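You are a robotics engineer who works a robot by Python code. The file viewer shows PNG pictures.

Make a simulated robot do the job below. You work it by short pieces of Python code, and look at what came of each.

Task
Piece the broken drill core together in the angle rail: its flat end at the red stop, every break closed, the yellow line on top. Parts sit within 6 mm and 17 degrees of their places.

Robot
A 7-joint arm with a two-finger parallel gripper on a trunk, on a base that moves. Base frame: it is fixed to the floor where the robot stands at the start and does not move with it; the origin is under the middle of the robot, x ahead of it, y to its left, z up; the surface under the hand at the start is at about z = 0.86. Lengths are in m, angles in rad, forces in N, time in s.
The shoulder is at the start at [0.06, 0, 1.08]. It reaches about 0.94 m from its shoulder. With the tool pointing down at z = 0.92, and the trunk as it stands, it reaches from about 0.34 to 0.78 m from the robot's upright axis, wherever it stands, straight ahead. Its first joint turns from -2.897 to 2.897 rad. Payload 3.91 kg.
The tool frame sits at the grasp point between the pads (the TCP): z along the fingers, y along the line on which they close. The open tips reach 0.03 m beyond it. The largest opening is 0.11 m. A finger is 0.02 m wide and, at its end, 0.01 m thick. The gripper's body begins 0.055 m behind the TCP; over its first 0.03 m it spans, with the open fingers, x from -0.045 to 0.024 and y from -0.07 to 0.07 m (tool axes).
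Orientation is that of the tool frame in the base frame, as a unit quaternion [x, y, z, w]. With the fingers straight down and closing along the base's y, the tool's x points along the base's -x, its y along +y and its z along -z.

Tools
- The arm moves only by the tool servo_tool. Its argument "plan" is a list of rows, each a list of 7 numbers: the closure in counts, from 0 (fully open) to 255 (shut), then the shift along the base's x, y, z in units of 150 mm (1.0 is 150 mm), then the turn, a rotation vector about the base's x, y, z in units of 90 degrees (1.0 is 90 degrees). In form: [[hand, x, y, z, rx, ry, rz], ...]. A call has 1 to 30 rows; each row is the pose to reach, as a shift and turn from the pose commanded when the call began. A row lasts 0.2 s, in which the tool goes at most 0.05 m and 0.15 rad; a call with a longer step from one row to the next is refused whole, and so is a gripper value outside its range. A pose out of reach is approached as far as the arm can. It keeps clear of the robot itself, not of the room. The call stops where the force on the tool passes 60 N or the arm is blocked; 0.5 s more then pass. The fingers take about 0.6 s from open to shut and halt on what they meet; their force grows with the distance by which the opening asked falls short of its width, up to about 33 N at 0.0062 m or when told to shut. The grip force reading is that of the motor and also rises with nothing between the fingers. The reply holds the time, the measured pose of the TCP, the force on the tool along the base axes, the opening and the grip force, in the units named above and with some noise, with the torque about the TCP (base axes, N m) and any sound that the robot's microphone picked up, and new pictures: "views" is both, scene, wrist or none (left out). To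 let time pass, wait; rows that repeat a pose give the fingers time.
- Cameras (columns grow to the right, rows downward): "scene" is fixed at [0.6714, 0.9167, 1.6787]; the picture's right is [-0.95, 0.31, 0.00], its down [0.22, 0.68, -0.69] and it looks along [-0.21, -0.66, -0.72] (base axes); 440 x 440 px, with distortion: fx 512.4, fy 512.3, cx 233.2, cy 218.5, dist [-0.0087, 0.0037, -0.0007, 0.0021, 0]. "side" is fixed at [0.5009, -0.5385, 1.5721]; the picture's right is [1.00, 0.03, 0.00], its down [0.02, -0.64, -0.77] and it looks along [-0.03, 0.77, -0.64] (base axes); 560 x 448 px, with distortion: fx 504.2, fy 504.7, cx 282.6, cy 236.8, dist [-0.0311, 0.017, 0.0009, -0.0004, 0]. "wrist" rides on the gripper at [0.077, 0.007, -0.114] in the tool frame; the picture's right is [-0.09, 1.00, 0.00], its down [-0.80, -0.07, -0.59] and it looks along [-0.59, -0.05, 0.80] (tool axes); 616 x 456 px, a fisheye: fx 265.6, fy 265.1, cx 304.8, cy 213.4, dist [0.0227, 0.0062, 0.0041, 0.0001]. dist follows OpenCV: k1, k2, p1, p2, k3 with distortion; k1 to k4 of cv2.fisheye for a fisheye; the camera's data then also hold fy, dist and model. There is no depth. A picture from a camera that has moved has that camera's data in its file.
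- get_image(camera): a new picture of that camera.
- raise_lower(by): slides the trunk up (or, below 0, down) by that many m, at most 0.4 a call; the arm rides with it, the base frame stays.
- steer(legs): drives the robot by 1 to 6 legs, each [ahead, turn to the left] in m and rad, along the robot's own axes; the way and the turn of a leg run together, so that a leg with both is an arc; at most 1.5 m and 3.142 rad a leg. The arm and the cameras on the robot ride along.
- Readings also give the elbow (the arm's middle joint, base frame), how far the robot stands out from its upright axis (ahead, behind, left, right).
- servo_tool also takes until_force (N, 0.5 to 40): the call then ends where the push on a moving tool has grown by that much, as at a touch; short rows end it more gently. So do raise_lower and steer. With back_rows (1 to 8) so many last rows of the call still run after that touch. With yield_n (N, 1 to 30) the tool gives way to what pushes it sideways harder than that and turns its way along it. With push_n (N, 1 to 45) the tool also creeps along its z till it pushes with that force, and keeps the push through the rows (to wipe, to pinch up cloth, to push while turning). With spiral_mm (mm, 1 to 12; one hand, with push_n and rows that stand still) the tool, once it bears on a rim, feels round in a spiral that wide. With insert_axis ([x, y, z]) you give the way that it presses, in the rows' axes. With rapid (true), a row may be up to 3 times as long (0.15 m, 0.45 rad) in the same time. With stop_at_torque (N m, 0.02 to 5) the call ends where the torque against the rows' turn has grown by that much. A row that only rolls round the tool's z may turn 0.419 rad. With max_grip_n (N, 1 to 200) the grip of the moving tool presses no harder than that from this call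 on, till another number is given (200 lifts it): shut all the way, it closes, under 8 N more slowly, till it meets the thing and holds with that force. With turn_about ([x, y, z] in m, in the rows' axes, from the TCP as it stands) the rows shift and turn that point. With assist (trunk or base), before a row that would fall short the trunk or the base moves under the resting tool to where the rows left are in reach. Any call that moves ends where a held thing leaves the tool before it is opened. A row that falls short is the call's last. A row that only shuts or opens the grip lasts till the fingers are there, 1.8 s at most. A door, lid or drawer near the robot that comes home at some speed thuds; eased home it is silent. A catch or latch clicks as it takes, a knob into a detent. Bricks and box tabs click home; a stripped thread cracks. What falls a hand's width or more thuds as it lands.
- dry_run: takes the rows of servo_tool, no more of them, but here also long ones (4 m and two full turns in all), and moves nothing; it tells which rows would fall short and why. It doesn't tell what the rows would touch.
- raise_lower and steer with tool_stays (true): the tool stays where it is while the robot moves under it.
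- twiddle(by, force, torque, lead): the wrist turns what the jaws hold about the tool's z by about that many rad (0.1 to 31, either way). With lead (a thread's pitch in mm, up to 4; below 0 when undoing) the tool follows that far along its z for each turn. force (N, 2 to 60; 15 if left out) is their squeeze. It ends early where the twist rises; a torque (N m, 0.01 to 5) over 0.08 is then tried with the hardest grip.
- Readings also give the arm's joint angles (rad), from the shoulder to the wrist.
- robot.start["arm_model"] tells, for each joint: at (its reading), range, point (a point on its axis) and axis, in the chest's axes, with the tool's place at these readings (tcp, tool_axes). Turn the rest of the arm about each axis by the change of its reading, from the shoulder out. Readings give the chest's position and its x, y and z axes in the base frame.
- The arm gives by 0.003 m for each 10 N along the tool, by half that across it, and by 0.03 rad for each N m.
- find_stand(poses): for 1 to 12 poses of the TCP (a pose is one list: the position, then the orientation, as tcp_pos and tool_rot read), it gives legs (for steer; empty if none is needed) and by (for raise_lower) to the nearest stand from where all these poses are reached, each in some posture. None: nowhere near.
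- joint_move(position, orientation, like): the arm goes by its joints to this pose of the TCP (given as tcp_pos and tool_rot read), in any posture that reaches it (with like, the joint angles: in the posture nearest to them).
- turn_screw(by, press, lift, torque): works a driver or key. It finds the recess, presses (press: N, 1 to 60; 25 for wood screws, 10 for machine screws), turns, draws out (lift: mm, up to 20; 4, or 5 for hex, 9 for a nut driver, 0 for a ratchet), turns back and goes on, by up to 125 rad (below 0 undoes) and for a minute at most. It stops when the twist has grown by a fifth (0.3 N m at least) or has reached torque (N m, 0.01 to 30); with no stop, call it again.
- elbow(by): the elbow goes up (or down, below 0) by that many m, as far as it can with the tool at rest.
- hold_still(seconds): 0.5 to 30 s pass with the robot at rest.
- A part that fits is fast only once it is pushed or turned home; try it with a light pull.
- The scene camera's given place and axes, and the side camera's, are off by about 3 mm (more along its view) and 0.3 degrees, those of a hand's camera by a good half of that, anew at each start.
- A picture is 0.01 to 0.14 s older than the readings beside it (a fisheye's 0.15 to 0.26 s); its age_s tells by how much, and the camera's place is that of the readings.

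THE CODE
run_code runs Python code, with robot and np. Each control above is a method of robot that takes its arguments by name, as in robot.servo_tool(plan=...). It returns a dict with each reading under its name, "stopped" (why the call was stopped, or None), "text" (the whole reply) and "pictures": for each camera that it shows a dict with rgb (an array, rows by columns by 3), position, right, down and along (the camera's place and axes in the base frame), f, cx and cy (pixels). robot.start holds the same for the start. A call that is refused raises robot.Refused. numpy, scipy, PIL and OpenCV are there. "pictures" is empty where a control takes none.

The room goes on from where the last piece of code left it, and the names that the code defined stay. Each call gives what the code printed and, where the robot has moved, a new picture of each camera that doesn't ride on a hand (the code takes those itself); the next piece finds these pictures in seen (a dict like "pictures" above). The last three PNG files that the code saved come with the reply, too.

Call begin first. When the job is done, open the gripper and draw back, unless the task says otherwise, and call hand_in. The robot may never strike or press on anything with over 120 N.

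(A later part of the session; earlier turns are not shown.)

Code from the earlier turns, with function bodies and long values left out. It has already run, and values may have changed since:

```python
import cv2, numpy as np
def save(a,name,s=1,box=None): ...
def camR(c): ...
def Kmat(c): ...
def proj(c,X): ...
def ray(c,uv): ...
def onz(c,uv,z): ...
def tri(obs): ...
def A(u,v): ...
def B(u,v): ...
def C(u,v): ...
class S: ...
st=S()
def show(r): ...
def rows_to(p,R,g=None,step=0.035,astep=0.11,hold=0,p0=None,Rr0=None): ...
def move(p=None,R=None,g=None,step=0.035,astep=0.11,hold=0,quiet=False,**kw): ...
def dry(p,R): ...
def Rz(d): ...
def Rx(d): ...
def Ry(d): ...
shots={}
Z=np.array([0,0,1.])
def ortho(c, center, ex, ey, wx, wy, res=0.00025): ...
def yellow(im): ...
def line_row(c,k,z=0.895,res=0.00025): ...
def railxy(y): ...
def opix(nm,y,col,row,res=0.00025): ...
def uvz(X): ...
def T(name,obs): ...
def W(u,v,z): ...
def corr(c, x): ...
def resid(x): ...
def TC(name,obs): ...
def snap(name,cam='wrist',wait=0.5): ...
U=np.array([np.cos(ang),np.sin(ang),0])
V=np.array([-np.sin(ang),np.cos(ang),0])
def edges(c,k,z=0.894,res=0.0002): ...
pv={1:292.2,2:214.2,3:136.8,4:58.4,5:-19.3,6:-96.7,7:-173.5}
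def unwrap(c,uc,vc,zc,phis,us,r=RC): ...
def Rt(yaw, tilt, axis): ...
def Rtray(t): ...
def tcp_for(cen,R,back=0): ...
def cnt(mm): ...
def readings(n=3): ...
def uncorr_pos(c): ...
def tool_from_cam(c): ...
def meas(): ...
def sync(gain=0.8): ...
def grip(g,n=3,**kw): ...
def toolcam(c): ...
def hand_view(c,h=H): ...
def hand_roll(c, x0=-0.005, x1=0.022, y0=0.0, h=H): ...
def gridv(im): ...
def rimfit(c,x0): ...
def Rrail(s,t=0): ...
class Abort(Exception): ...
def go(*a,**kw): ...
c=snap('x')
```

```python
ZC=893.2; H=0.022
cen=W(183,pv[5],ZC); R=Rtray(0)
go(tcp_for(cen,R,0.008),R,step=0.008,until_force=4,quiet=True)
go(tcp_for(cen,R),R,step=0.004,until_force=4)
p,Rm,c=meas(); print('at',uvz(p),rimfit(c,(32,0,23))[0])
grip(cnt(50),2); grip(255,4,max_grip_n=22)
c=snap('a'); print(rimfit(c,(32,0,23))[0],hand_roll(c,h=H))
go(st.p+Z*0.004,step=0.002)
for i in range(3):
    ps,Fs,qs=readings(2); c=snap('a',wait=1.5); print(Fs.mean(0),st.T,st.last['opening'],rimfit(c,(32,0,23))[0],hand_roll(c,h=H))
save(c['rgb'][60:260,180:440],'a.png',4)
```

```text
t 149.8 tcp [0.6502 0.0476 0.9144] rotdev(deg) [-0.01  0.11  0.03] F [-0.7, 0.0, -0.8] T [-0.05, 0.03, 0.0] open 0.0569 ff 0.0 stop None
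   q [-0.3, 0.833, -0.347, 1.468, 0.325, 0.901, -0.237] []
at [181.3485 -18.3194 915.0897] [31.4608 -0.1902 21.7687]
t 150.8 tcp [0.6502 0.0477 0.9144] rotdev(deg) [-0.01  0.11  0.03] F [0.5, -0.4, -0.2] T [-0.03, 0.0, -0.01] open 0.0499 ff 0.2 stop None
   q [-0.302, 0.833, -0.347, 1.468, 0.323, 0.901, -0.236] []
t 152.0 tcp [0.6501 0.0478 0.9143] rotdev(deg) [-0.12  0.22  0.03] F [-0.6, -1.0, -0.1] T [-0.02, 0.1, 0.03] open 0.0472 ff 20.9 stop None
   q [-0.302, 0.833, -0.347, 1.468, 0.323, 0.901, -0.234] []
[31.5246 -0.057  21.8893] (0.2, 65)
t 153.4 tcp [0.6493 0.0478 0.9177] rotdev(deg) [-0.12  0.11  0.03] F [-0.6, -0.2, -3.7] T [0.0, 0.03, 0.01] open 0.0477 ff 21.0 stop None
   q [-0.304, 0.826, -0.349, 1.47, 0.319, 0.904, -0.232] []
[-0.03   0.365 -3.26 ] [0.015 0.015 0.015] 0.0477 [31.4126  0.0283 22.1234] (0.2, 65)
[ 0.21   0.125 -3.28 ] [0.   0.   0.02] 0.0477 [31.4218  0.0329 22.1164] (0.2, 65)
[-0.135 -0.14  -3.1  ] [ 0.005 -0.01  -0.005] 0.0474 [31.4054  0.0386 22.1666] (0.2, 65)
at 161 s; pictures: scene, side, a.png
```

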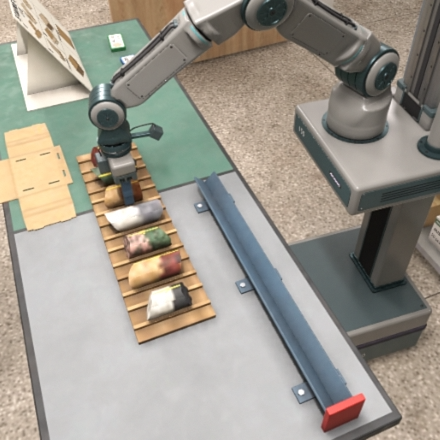

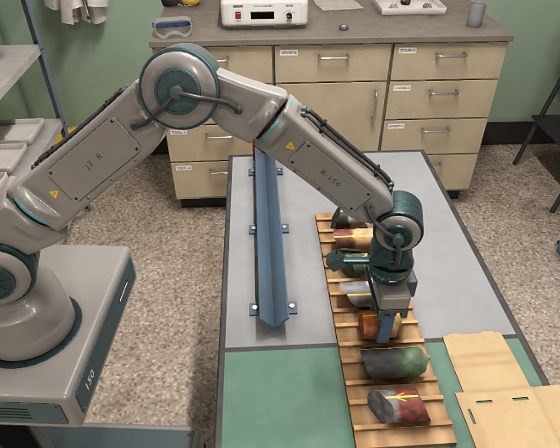

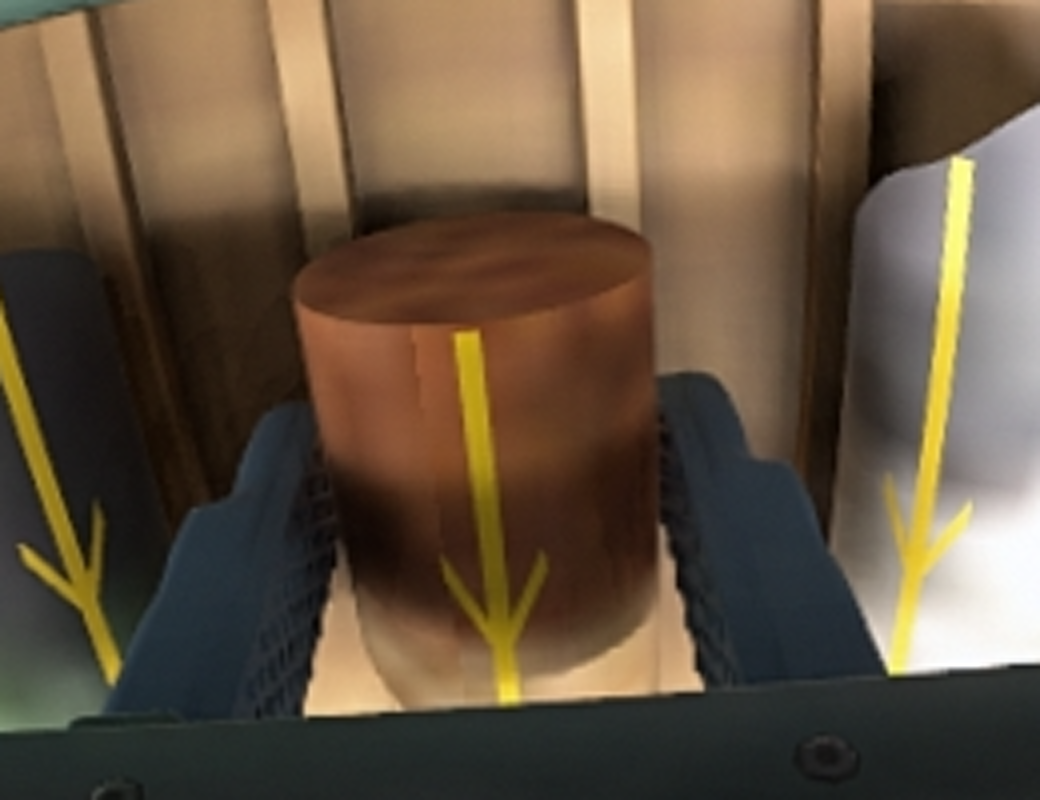

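```python
go(st.p+Z*0.02,step=0.004,quiet=True)
c=snap('a'); print(rimfit(c,(32,0,23))[0],hand_roll(c,h=H))
go(W(183,pv[5],978),step=0.008,quiet=True)
c=snap('a'); print(rimfit(c,(32,0,23))[0],hand_roll(c,h=H))
go(W(40,100,978),Rt(-45,0,V),step=0.015,astep=0.07,quiet=True)
c=snap('a'); print(rimfit(c,(32,0,23))[0],hand_roll(c,h=H))
go(W(0,250,975),Rrail(1),step=0.015,astep=0.07,quiet=True)
go(W(0,545,965),Rrail(1),step=0.02)
go(W(0,550,945),step=0.005,until_force=4)
c=snap('h5b'); print(hand_roll(c,h=H),rimfit(c,(31.5,0,23))[0]); save(c['rgb'][20:260,160:460],'a.png',4)
```

```text
[31.3528  0.0526 22.3322] (0.2, 64)
[31.4245  0.0049 22.1485] (0.2, 64)
[31.3545  0.0168 22.3987] (0.2, 67)
t 174.9 tcp [0.4146 0.5932 0.9629] rotdev(deg) [0.07 0.25 0.18] F [-0.7, -0.3, -3.1] T [0.04, 0.03, -0.03] open 0.0474 ff 21.4 stop None
   q [-1.272, 1.108, -0.648, 0.843, 0.593, 1.337, 2.267] []
t 176.4 tcp [0.4156 0.5977 0.9435] rotdev(deg) [0.07 0.25 0.18] F [-0.6, -0.2, -2.0] T [0.0, -0.01, 0.01] open 0.0474 ff 21.1 stop None
   q [-1.265, 1.141, -0.637, 0.827, 0.599, 1.314, 2.272] []
(0.2, 67) [31.2258 -0.0443 22.7498]
at 177 s; pictures: scene, side, a.png
```

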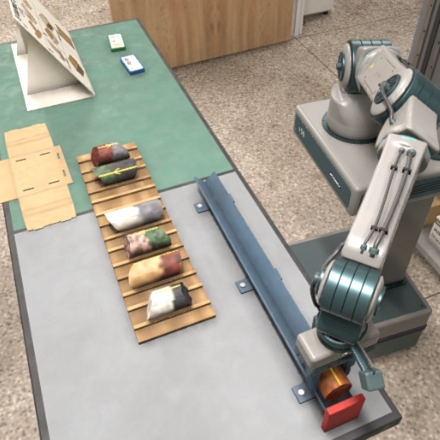

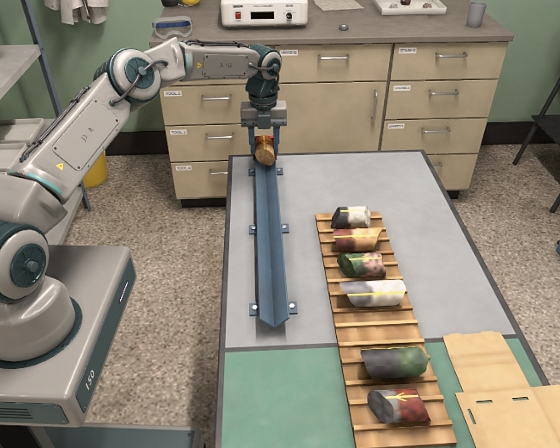

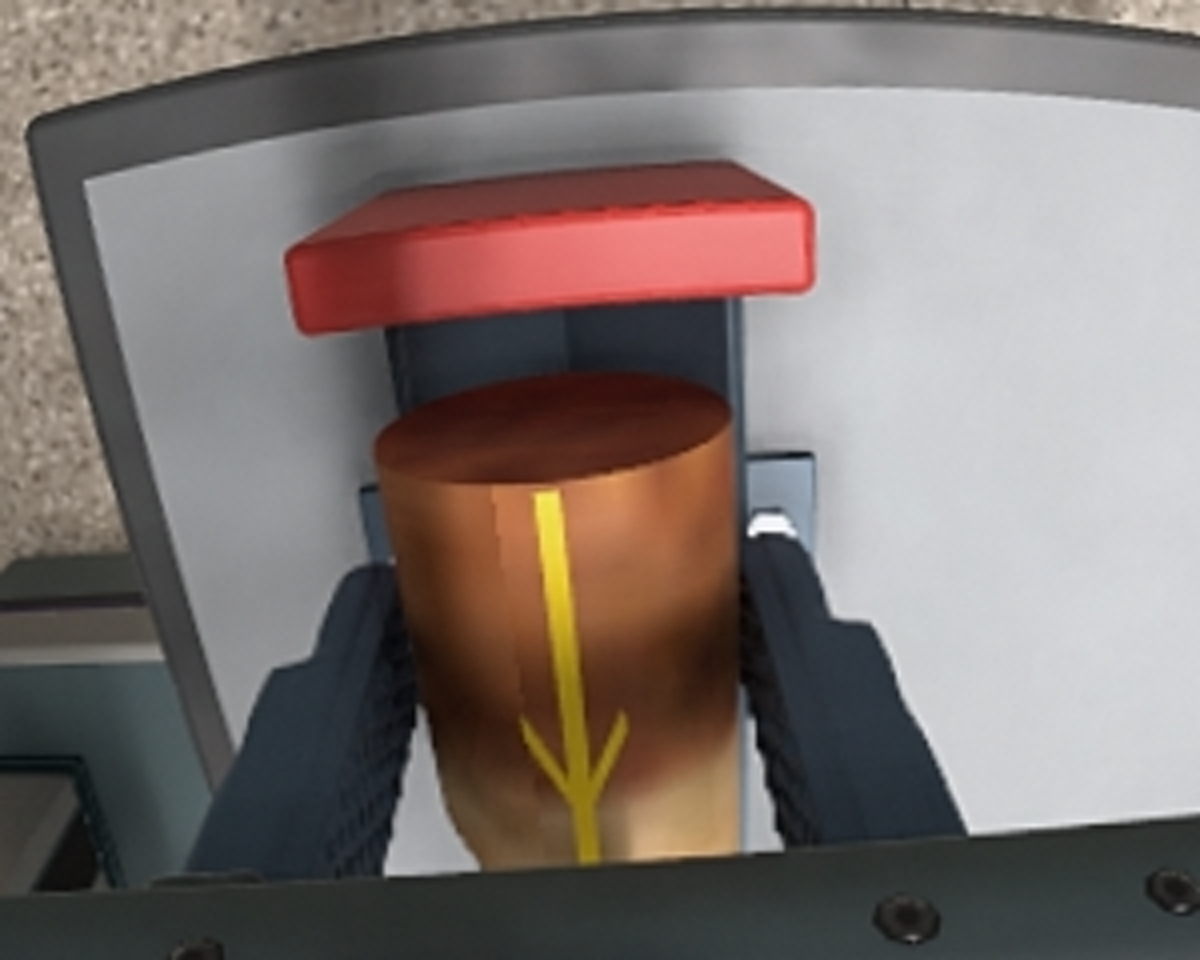

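```python
def railview(c,v,z=903.5,L=0.16,res=0.0002):
    im=ortho(c,W(0,v,z),U,-V,0.09,L,res=res).copy()
    for t in (-25,0,25):
        x=int(round((t+45)/1000/res))
        for y in range(0,im.shape[0],30): cv2.line(im,(x,y),(x,y+6),(0,255,255),1)
    return im
p,Rm,c=meas(); print(uvz(p),uvz(st.p)); print(sync(0.8))
go(W(0,555,940),Rrail(1),step=0.002,until_force=3)
p,Rm,c=meas(); print(uvz(p))
r=move(W(0,555,930),step=0.001,until_force=2.5)
p,Rm,c=meas(); ps,Fs,qs=readings(3); print('touch',uvz(p),Fs.mean(0),st.T)
print(hand_roll(c,h=H),rimfit(c,(31.5,0,23))[0])
save(railview(c,570),'a.png')
```

```text
[ -0.8206 552.0537 943.8766] [ -0. 550. 945.]
(array([-1.002 ,  1.9145, -1.0696]), array([0.1252, 0.2594, 0.1658]))
t 179.0 tcp [0.4154 0.6005 0.94  ] rotdev(deg) [-0.32 -0.18  0.02] F [0.0, 0.2, -2.4] T [0.02, 0.04, 0.06] open 0.0474 ff 21.2 stop None
   q [-1.264, 1.159, -0.639, 0.803, 0.597, 1.316, 2.283] []
[ -0.6051 554.599  940.0954]
t 181.6 tcp [0.4161 0.6028 0.9351] rotdev(deg) [0. 0. 0.] F [0.7, 0.6, -2.7] T [0.0, 0.0, -0.01] open 0.0474 ff 20.9 stop stopped in row 8: the force on the tool changed by as much as was asked; the commanded pose now lies on the row's line, as far along as the tool got
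   q [-1.264, 1.162, -0.637, 0.808, 0.597, 1.307, 2.283] []
touch [  0.2069 556.1659 935.7711] [ 2.0133 -0.7    -1.4533] [ 0.0767 -0.04   -0.04  ]
(0.3, 66) [31.2279 -0.0462 22.7407]
at 184 s; pictures: scene, side, a.png
```

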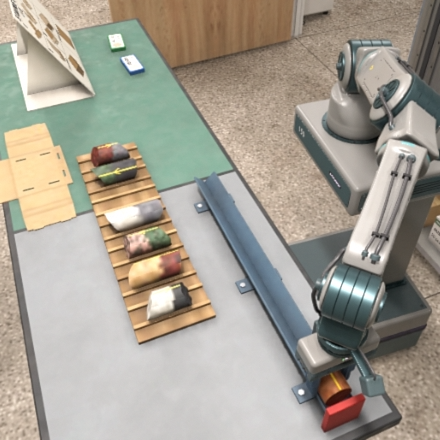

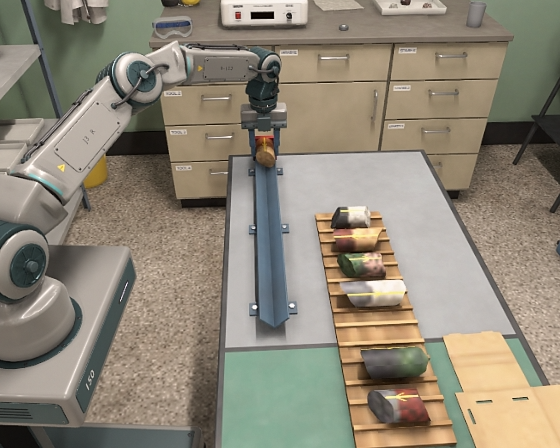

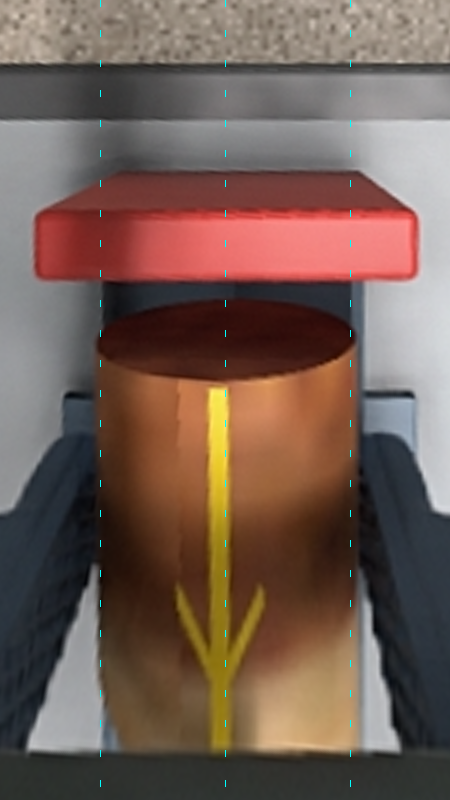

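```python
go(st.p+U*0.0007+Z*0.0003,step=0.002)
ps,Fs,qs=readings(2); print(Fs.mean(0),st.T)
r=move(st.p+V*0.018,step=0.0015,until_force=5)
p,Rm,c=meas(); ps,Fs,qs=readings(3); print('touch',uvz(p),Fs.mean(0),st.T)
print(hand_roll(c,h=H),rimfit(c,(31.5,0,23))[0])
save(railview(c,570),'a.png')
```

```text
t 183.9 tcp [0.4165 0.602  0.9353] rotdev(deg) [ 0.   -0.   -0.16] F [2.2, -0.9, -0.6] T [0.03, -0.03, -0.06] open 0.0474 ff 20.9 stop None
   q [-1.264, 1.162, -0.637, 0.806, 0.597, 1.307, 2.285] []
[ 1.75 -0.9  -1.61] [ 0.055 -0.025 -0.045]
t 187.9 tcp [0.4152 0.6128 0.9362] rotdev(deg) [0. 0. 0.] F [0.3, -1.9, -3.0] T [0.03, -0.02, -0.08] open 0.0474 ff 21.4 stop stopped in row 12: the force on the tool changed by as much as was asked; the commanded pose now lies on the row's line, as far along as the tool got
   q [-1.243, 1.208, -0.63, 0.695, 0.595, 1.36, 2.327] []
touch [ -0.3429 567.0437 935.8501] [-0.41   -2.4467 -2.64  ] [ 0.0133 -0.0133 -0.0267]
(0.2, 67) [30.9922 14.049  33.5727]
at 190 s; pictures: scene, side, a.png
```

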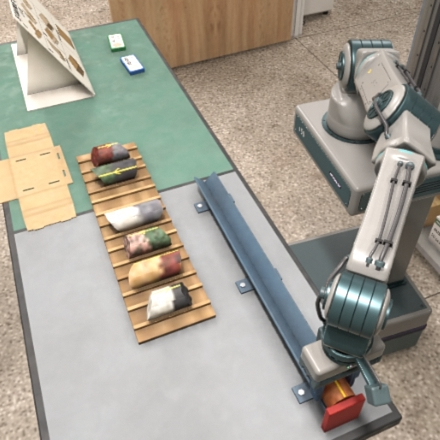

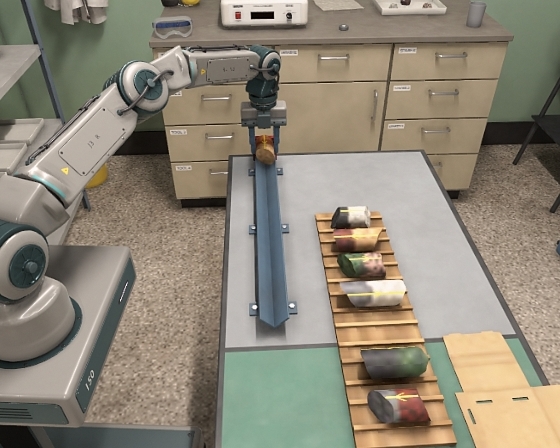

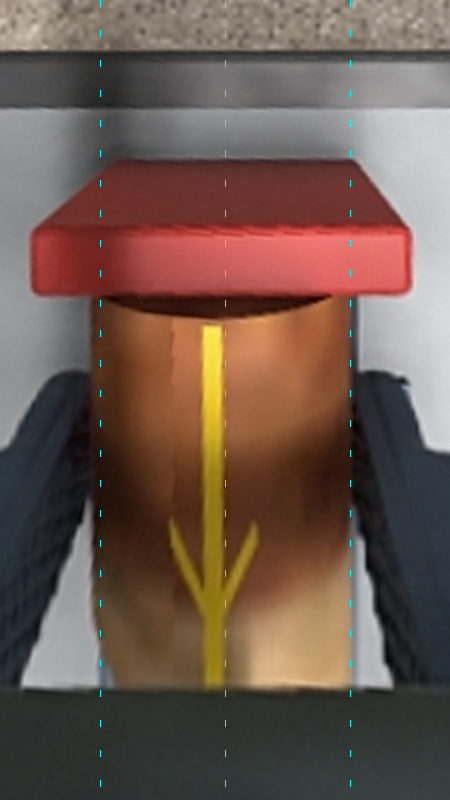

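```python
r=move(st.p-Z*0.0008,step=0.002,hold=1)
ps,Fs,qs=readings(2); print(Fs.mean(0),st.T)
grip(cnt(58),4)
ps,Fs,qs=readings(1); print(Fs.mean(0),st.T)
go(st.p+Z*0.035,step=0.008,quiet=True)
go(W(-7.7,500,975),step=0.02)
c=snap('p5'); save(railview(c,560,z=925),'a.png')
```

```text
t 190.5 tcp [0.4155 0.6129 0.9357] rotdev(deg) [ 0.08 -0.08  0.  ] F [-0.1, -2.5, 0.0] T [0.06, -0.02, -0.05] open 0.0476 ff 21.7 stop None
   q [-1.243, 1.208, -0.63, 0.696, 0.595, 1.356, 2.327] []
[ 0.07  -2.37  -1.995] [ 0.02  -0.03  -0.025]
t 192.7 tcp [0.4158 0.6134 0.9358] rotdev(deg) [0. 0. 0.] F [-0.6, -0.6, -0.1] T [-0.03, -0.02, -0.03] open 0.0575 ff 0.0 stop None
   q [-1.239, 1.211, -0.63, 0.689, 0.595, 1.36, 2.328] []
[0.15 0.8  0.22] [ 0.   -0.03  0.04]
t 195.9 tcp [0.4126 0.5475 0.9748] rotdev(deg) [ 0.08 -0.08  0.  ] F [-0.6, -0.1, 0.3] T [0.0, -0.01, -0.02] open 0.0575 ff 0.1 stop None
   q [-1.316, 0.963, -0.646, 1.122, 0.552, 1.22, 2.182] []
at 196 s; pictures: scene, side, a.png
```

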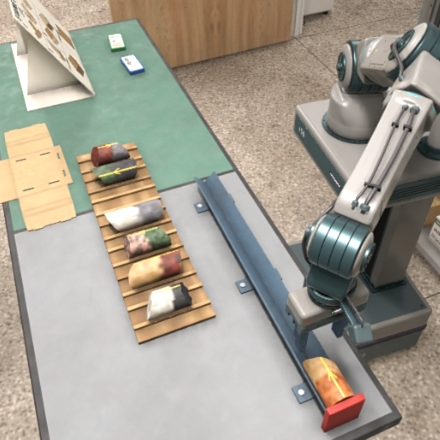

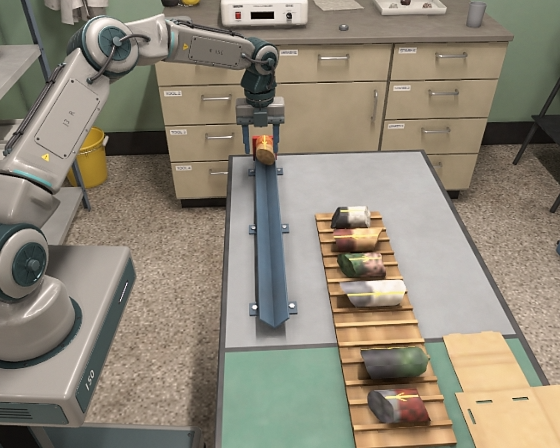

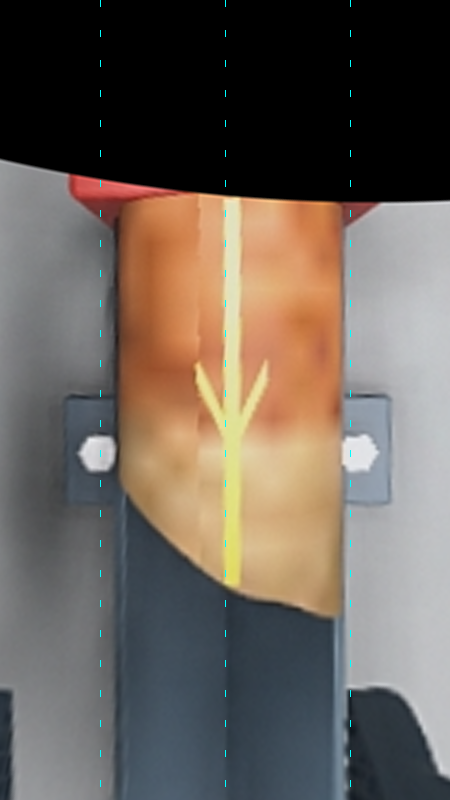

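```python
go(W(-7.7,526,975),step=0.02,quiet=True)
c=snap('p5'); save(railview(c,570,z=930,L=0.12,res=0.00015),'a.png')
def approach(k,tilt,h=None,u=183):
    h=H if h is None else h
    R=Rtray(tilt); cen=W(u,pv[k],ZC); zt=R.as_matrix()[:,2]
    go(cen-zt*(h+0.045),R,g=cnt(58),step=0.02,quiet=True)
    e=sync(0.5)
    go(cen-zt*(h+0.006),R,step=0.008,until_force=4,quiet=True)
    e=sync(0.5)
    go(cen-zt*h,R,step=0.003,until_force=4,quiet=True)
    p,Rm,c=meas(); print('approach err (u,v,z)',uvz(p)-uvz(cen-zt*h),'roll in hand',hand_roll(c,h=h))
    return c
def close():
    robot.servo_tool(plan=[[cnt(51),0,0,0,0,0,0]]*2); r=grip(255,4,max_grip_n=22)
    if not 0.045<r['opening']<0.050: raise Abort('opening')
def reroll(k,t0,t1,h=0.023,u=183):
    cen=W(u,pv[k],ZC)
    close()
    go(st.p+Z*0.006,step=0.002,quiet=True)
    ps,Fs,qs=readings(1); c=snap('a',wait=0); print('lifted',Fs.mean(0),hand_roll(c,h=h))
    R=Rtray(t1); zt=R.as_matrix()[:,2]
    go(cen+Z*0.006-zt*h,R,astep=0.05,quiet=True)
    r=move(cen-Z*0.0015-zt*h,R,step=0.001,until_force=2.5,quiet=True)
    ps,Fs,qs=readings(1); print('down',uvz(ps.mean(0))-uvz(cen-zt*h),Fs.mean(0))
    grip(cnt(58),4)
go(W(0,480,1000),step=0.02,quiet=True)
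go(W(183,pv[2],1000),Rtray(0),step=0.03,quiet=True)
c=approach(2,-15,h=0.023); save(c['rgb'][60:260,180:440],'b.png',4)
```

```text
approach err (u,v,z) [ 0.3804  0.9713 -0.4423] roll in hand (-15.5, 51)
at 208 s; pictures: scene, side, a.png, b.png
```

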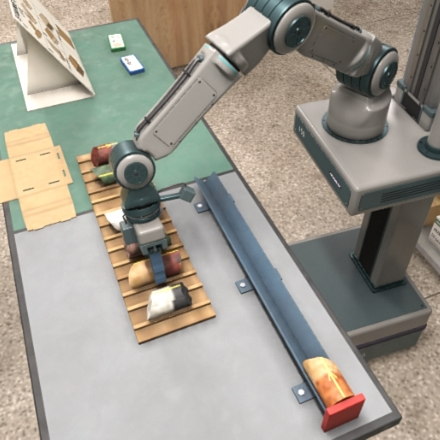

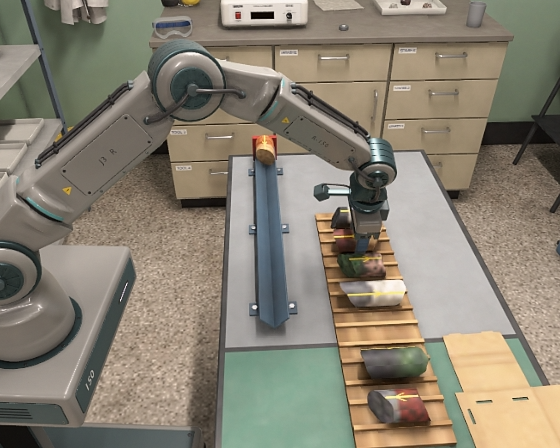

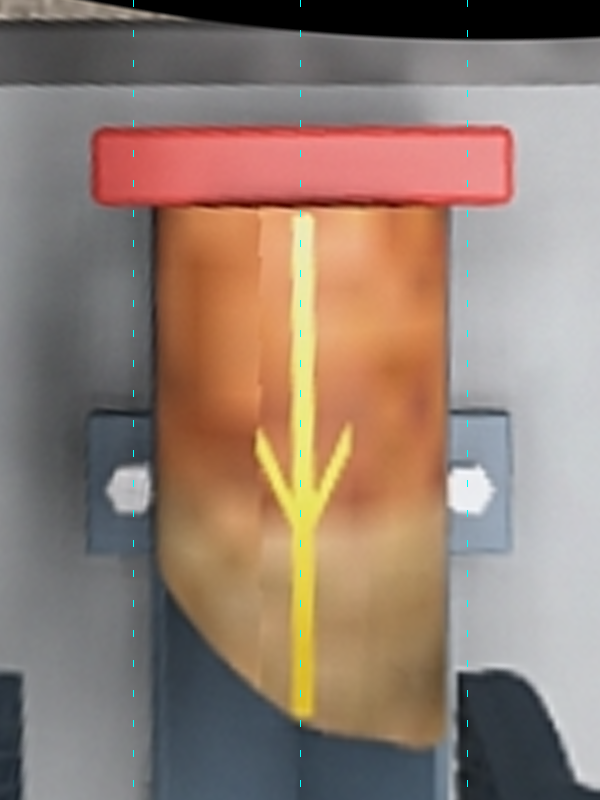

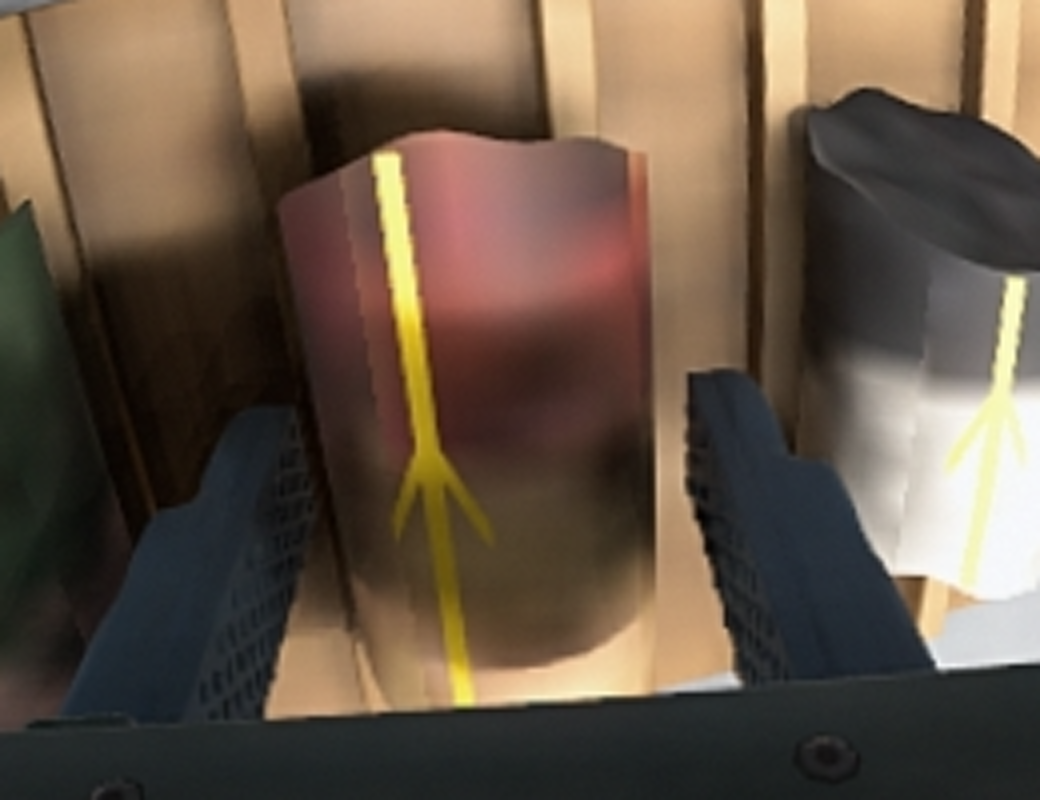

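```python
reroll(2,-15,15)
def regrasp_at(k,tilt,u=183,h=None):
    h=H if h is None else h
    R=Rtray(tilt); cen=W(u,pv[k],ZC); zt=R.as_matrix()[:,2]
    go(cen-zt*(h+0.002),R,astep=0.04,until_force=5,quiet=True)
    sync(0.6)
    go(cen-zt*h,R,step=0.003,until_force=4,quiet=True)
    p,Rm,c=meas(); print('err (u,v,z)',uvz(p)-uvz(cen-zt*h),'roll in hand',hand_roll(c,h=h))
regrasp_at(2,0)
close(); c=snap('a'); print(hand_roll(c,h=H))
go(st.p+Z*0.005,step=0.002,quiet=True)
ps,Fs,qs=readings(2); c=snap('h2'); print(Fs.mean(0),st.T,hand_roll(c,h=H))
save(gridv(hand_view(c,H)),'a.png')
```

```text
t 210.0 tcp [0.6308 0.2736 0.9148] rotdev(deg) [-0.27 -0.33 -0.2 ] F [-0.5, -0.8, 1.0] T [0.0, -0.01, 0.02] open 0.0474 ff 20.1 stop None
   q [-0.478, 0.876, -0.183, 1.354, 0.501, 0.906, -0.031] []
lifted [-0.21 -0.06 -3.74] (-14.8, 51)
t 217.1 tcp [0.6289 0.2864 0.9143] rotdev(deg) [0. 0. 0.] F [0.5, 0.7, -3.6] T [0.0, -0.02, -0.04] open 0.0474 ff 19.6 stop stopped in row 8: the force on the tool changed by as much as was asked; the commanded pose now lies on the row's line, as far along as the tool got
   q [-0.768, 1.025, -0.456, 1.124, 0.159, 1.155, 0.34] []
down [-0.2906  1.6137 -1.0163] [-0.18 -0.48 -4.31]
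t 218.7 tcp [0.6282 0.2856 0.9154] rotdev(deg) [0. 0. 0.] F [0.8, -0.8, 0.0] T [0.0, -0.01, 0.01] open 0.0575 ff 0.0 stop None
   q [-0.768, 1.026, -0.456, 1.122, 0.159, 1.155, 0.339] []
err (u,v,z) [ 0.8799 -1.087   0.2008] roll in hand (5.8, 53)
t 224.2 tcp [0.6308 0.278  0.9156] rotdev(deg) [ 0.12 -0.11  0.14] F [1.0, 2.8, 1.5] T [0.02, -0.01, 0.01] open 0.0474 ff 20.0 stop None
   q [-0.632, 0.927, -0.319, 1.255, 0.304, 1.004, 0.176] []
(0.3, 54)
[ 0.105 -0.195 -4.245] [ 0.015 -0.015  0.   ] (0.4, 54)
at 227 s; pictures: scene, side, a.png
```

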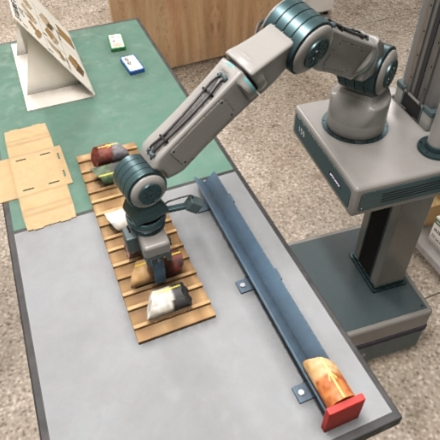

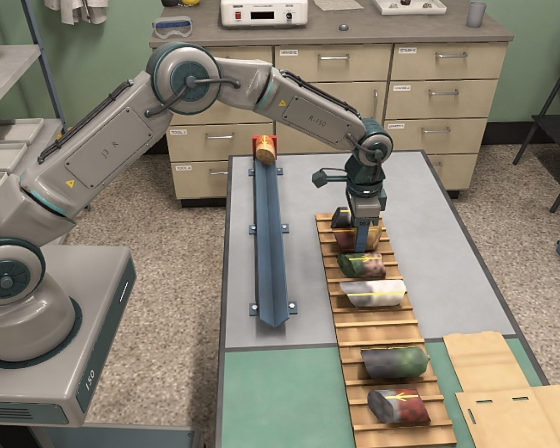

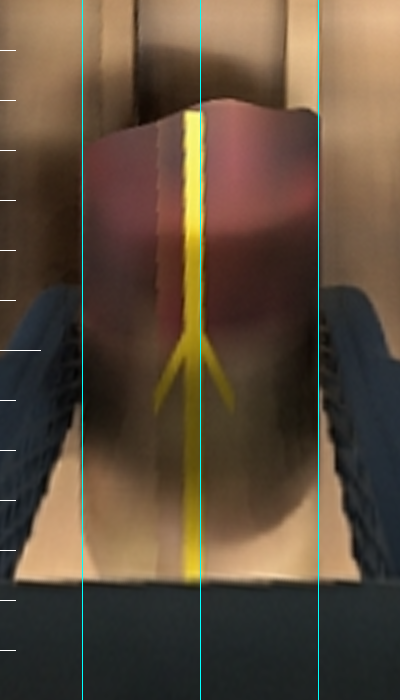

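```python
def carry(k,s,vt,t=0,gap=32):
    go(st.p+Z*0.02,step=0.004,quiet=True)
    go(W(183,pv[k],982),step=0.008,quiet=True)
    go(W(183,pv[k],982),Rtray(0),astep=0.06,quiet=True)
    c=snap('a'); print('up',hand_roll(c,h=H),st.last['mean force'])
    v1=vt-gap
    go(W(0,v1,982),Rrail(s,t),step=0.015,astep=0.07,quiet=True)
    c=snap('a'); print('over rail',hand_roll(c,h=H),st.last['mean force'],st.last['joint angles'])
def rail_tcp(v,z,s,t): 
    # z: TCP height for an upright hand
    return W(0.2,v,z-H*1000)-Rrail(s,t).as_matrix()[:,2]*H
def lower(s,vt,t=0,gap=32):
    v1=vt-gap; R=Rrail(s,t)
    go(rail_tcp(v1,946,s,t),R,step=0.005,until_force=4,quiet=True)
    print('sync',sync(0.7))
    go(rail_tcp(v1,940,s,t),R,step=0.002,until_force=3,quiet=True)
    r=move(rail_tcp(v1,931,s,t),R,step=0.001,until_force=2.5,quiet=True)
    p,Rm,c=meas(); ps,Fs,qs=readings(2); F=Fs.mean(0); print('touch',uvz(p),'F uvz',F@U,F@V,F[2],st.T)
    return c
vt=487
carry(2,-1,vt)
c=lower(-1,vt); save(c['rgb'][20:260,160:460],'a.png',4)
```

```text
up (0.4, 53) [0.21, -0.45, -4.11]
over rail (0.3, 59) [-0.15, 0.24, -4.12] [-0.927, 0.778, 0.024, 1.293, -0.019, 1.065, -0.707]
sync (array([-1.4155, -0.8647,  0.3222]), array([ 0.2102, -0.1321,  0.0262]))
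t 242.3 tcp [0.4263 0.5034 0.9368] rotdev(deg) [0. 0. 0.] F [0.1, 0.6, -3.1] T [0.01, 0.04, 0.06] open 0.0474 ff 19.9 stop stopped in row 7: the force on the tool changed by as much as was asked; the commanded pose now lies on the row's line, as far along as the tool got
   q [-0.925, 0.845, 0.028, 1.306, -0.028, 0.997, -0.703] []
touch [  0.4009 455.5654 937.2485] F uvz -1.3488023037941215 -0.3079891966931155 -2.19 [0.025 0.015 0.03 ]
at 244 s; pictures: scene, side, a.png
```

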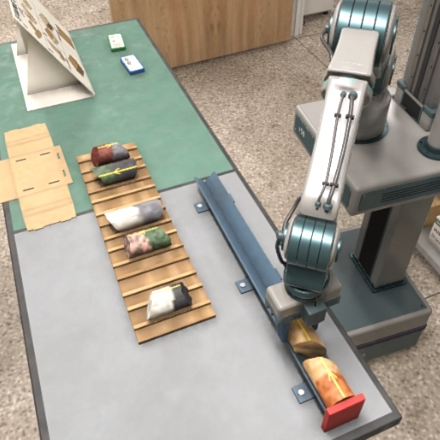

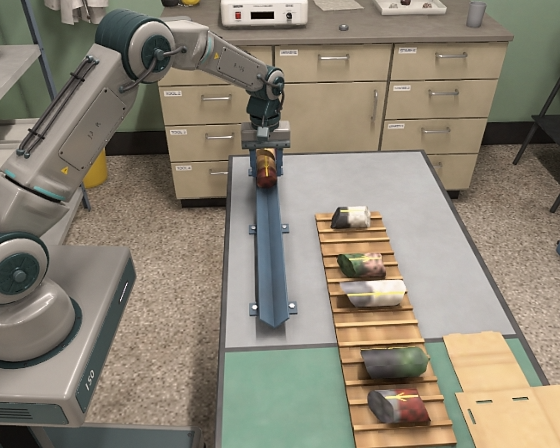

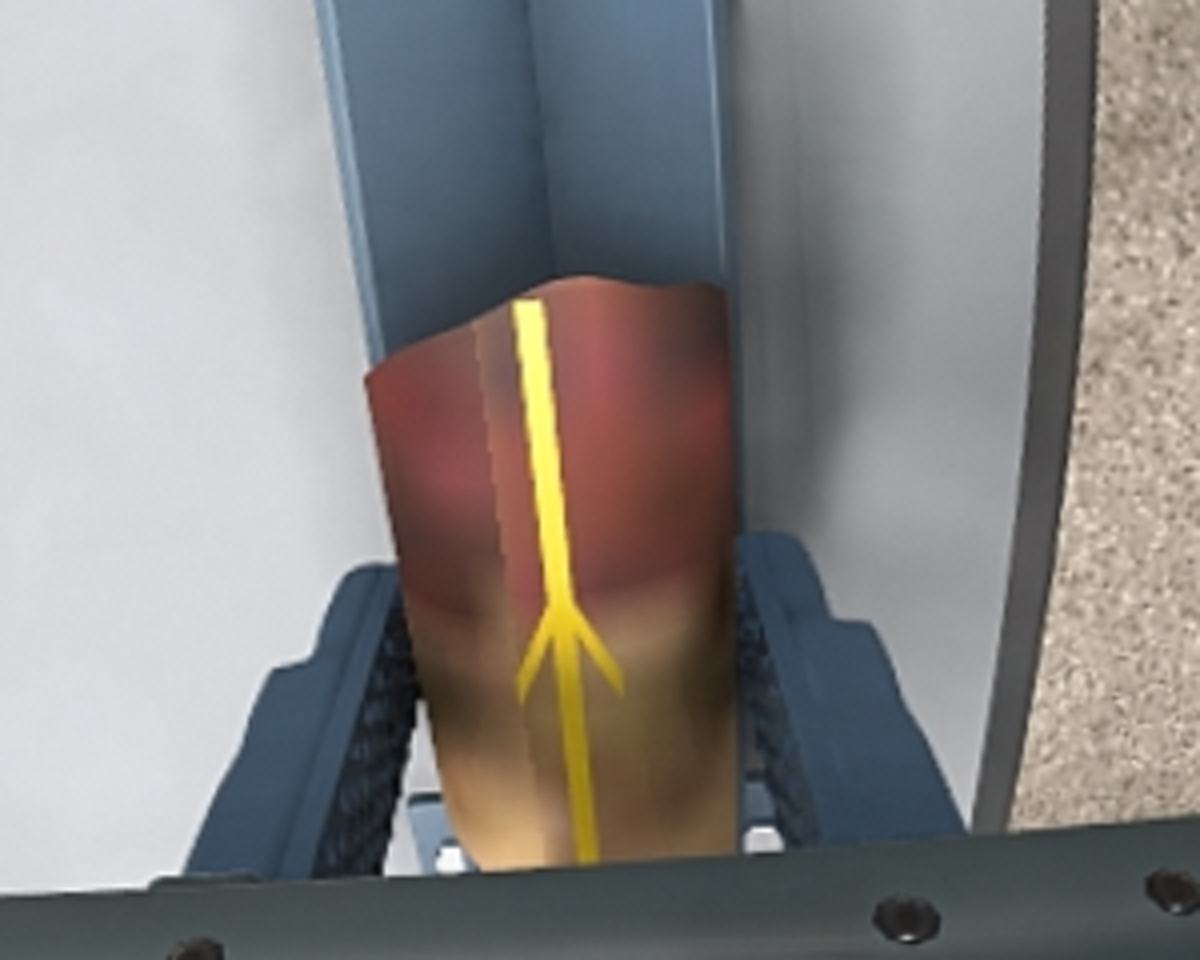

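```python
def state(tag,n=2):
    p,Rm,c=meas(); ps,Fs,qs=readings(n); F=Fs.mean(0); F=np.array([F@U,F@V,F[2]]); print(tag,np.round(uvz(p),1),'F',np.round(F,1),'T',np.round([st.T@U,st.T@V,st.T[2]],2),'roll',hand_roll(c,h=H)); return uvz(p),F,c
go(st.p-U*0.0009,step=0.002,quiet=True)
r=move(st.p+V*0.024,step=0.002,until_force=5,quiet=True)
p,F,c=state('near')
r=move(st.p+V*0.016,step=0.001,until_force=5,quiet=True)
p,F,c=state('contact')
c=snap('s','scene',0); save(c['rgb'],'a.png',7,(270,300,380,440))
```

```text
t 245.7 tcp [0.4255 0.507  0.9356] rotdev(deg) [0. 0. 0.] F [-0.6, 0.4, -3.3] T [0.04, -0.01, -0.02] open 0.0474 ff 19.7 stop stopped in row 4: the force on the tool changed by as much as was asked; the commanded pose now lies on the row's line, as far along as the tool got
   q [-0.929, 0.852, 0.031, 1.293, -0.028, 0.998, -0.7] []
near [  0.1 460.5 935.8] F [-0.4  0.6 -2.9] T [ 0.07 -0.02 -0.02] roll (0.4, 59)
contact [ -0.5 476.  935.5] F [ 0.1  1.1 -2.2] T [ 0.11 -0.01 -0.02] roll (0.4, 59)
at 252 s; pictures: scene, side, a.png
```

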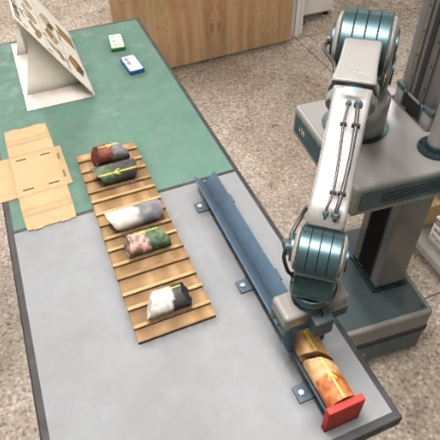

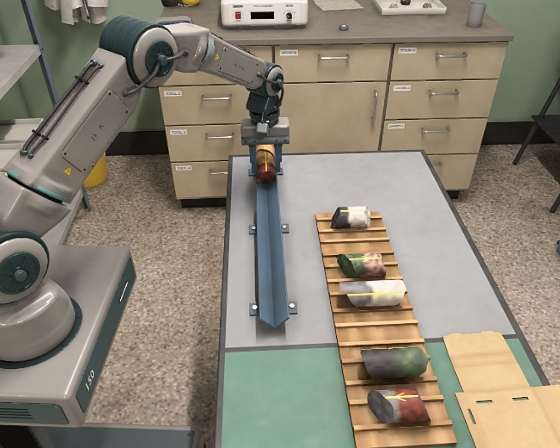

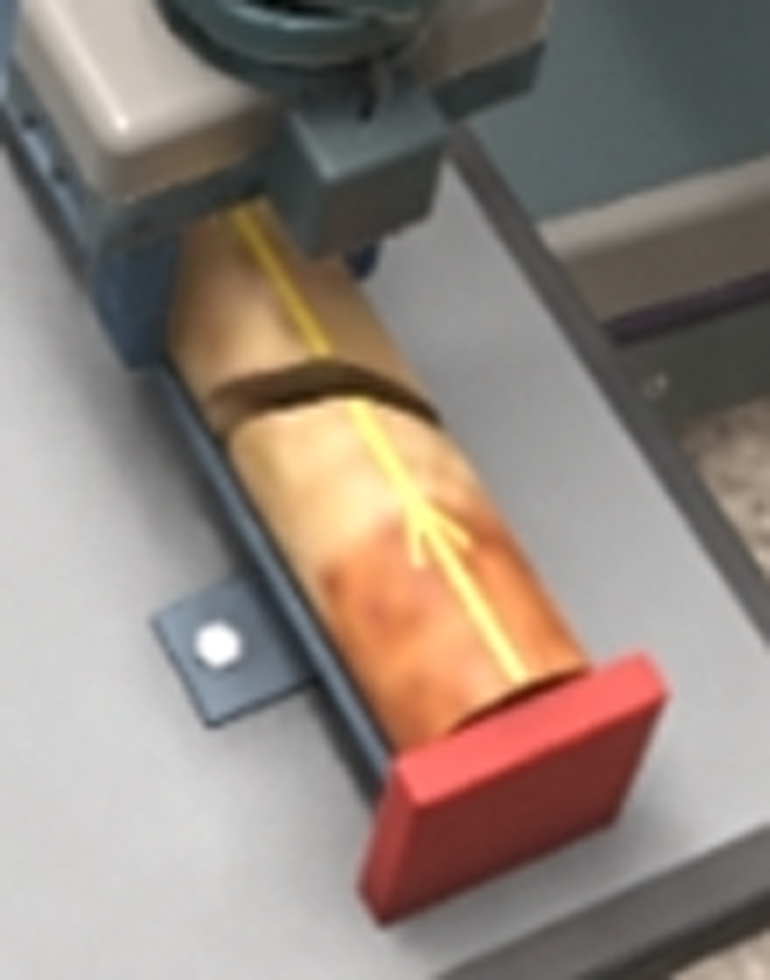

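```python
r=move(st.p+V*0.016+Z*0.0003,step=0.001,until_force=6,quiet=True)
p,F,c=state('contact')
c=snap('s','scene',0); save(c['rgb'],'a.png',7,(270,300,380,440))
```

```text
t 256.2 tcp [0.4236 0.5347 0.9361] rotdev(deg) [0. 0. 0.] F [0.8, -2.3, -2.2] T [0.07, -0.04, 0.0] open 0.0474 ff 19.8 stop stopped in row 16: the force on the tool changed by as much as was asked; the commanded pose now lies on the row's line, as far along as the tool got
   q [-0.956, 0.909, 0.033, 1.18, -0.031, 1.054, -0.672] []
contact [  0.7 487.1 936.1] F [-0.3 -2.2 -2.8] T [ 0.08 -0.04  0.02] roll (0.3, 58)
at 258 s; pictures: scene, side, a.png
```

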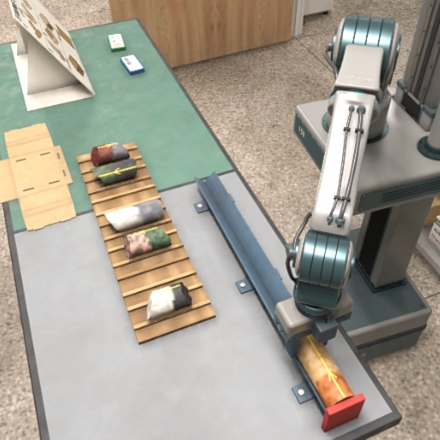

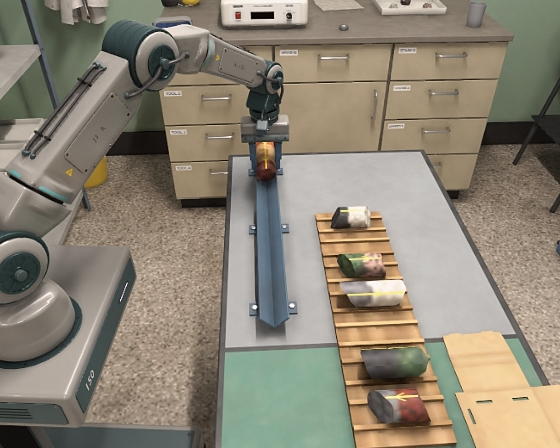

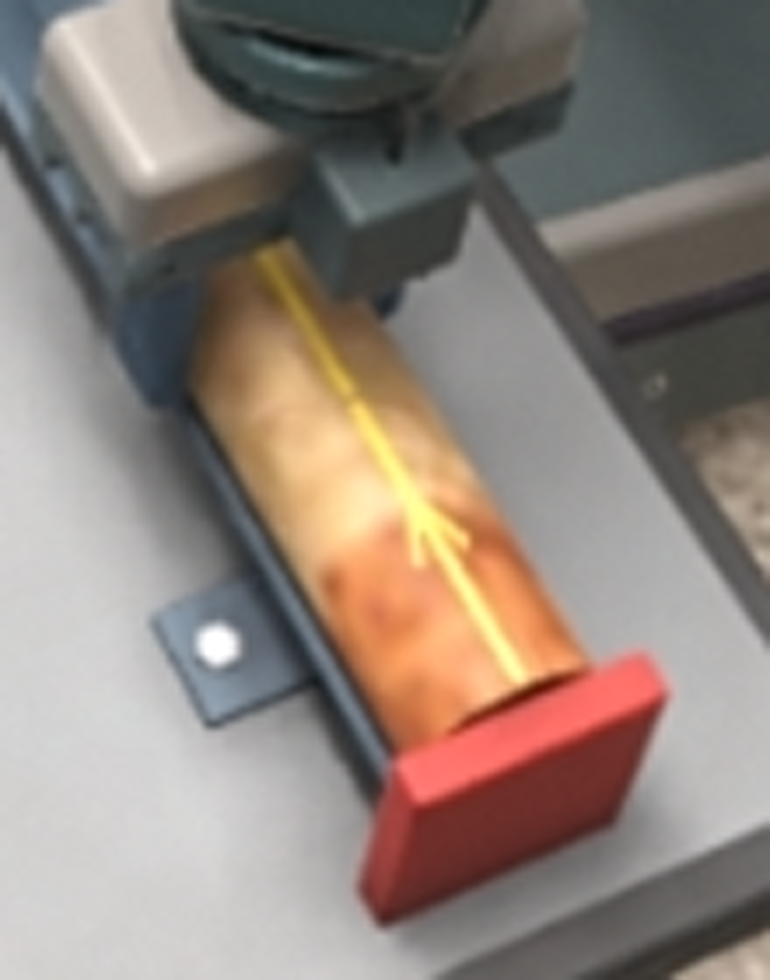

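```python
def release():
    go(st.p-Z*0.0005,step=0.002,hold=1,quiet=True)
    ps,Fs,qs=readings(1); print('seated',Fs.mean(0))
    grip(cnt(58),4)
    go(st.p+Z*0.042,step=0.007,quiet=True)
def look(s,vj,name):
    # camera right above v=vj
    go(W(-7.7*s,vj-73.7*s,978),Rrail(s),step=0.02,quiet=True)
    c=snap(name); return railview(c,vj-25*s,z=930,L=0.14,res=0.00015)
release()
im=look(-1,500,'j1'); save(im,'a.png')
go(st.p+Z*0.02,quiet=True)
go(W(183,pv[7],1000),Rtray(0),step=0.03,quiet=True)
c=approach(7,0); save(c['rgb'][60:260,180:440],'b.png',4)
```

```text
seated [-0.51 -1.74 -2.74]
t 260.0 tcp [0.4216 0.5352 0.9358] rotdev(deg) [0.   0.   0.16] F [-0.1, -1.2, 0.2] T [0.01, -0.01, -0.02] open 0.0574 ff 0.2 stop None
   q [-0.956, 0.909, 0.035, 1.18, -0.031, 1.054, -0.67] []
approach err (u,v,z) [-1.1961  0.6068  0.3133] roll in hand (-3.8, 75)
at 276 s; pictures: scene, side, a.png, b.png
```

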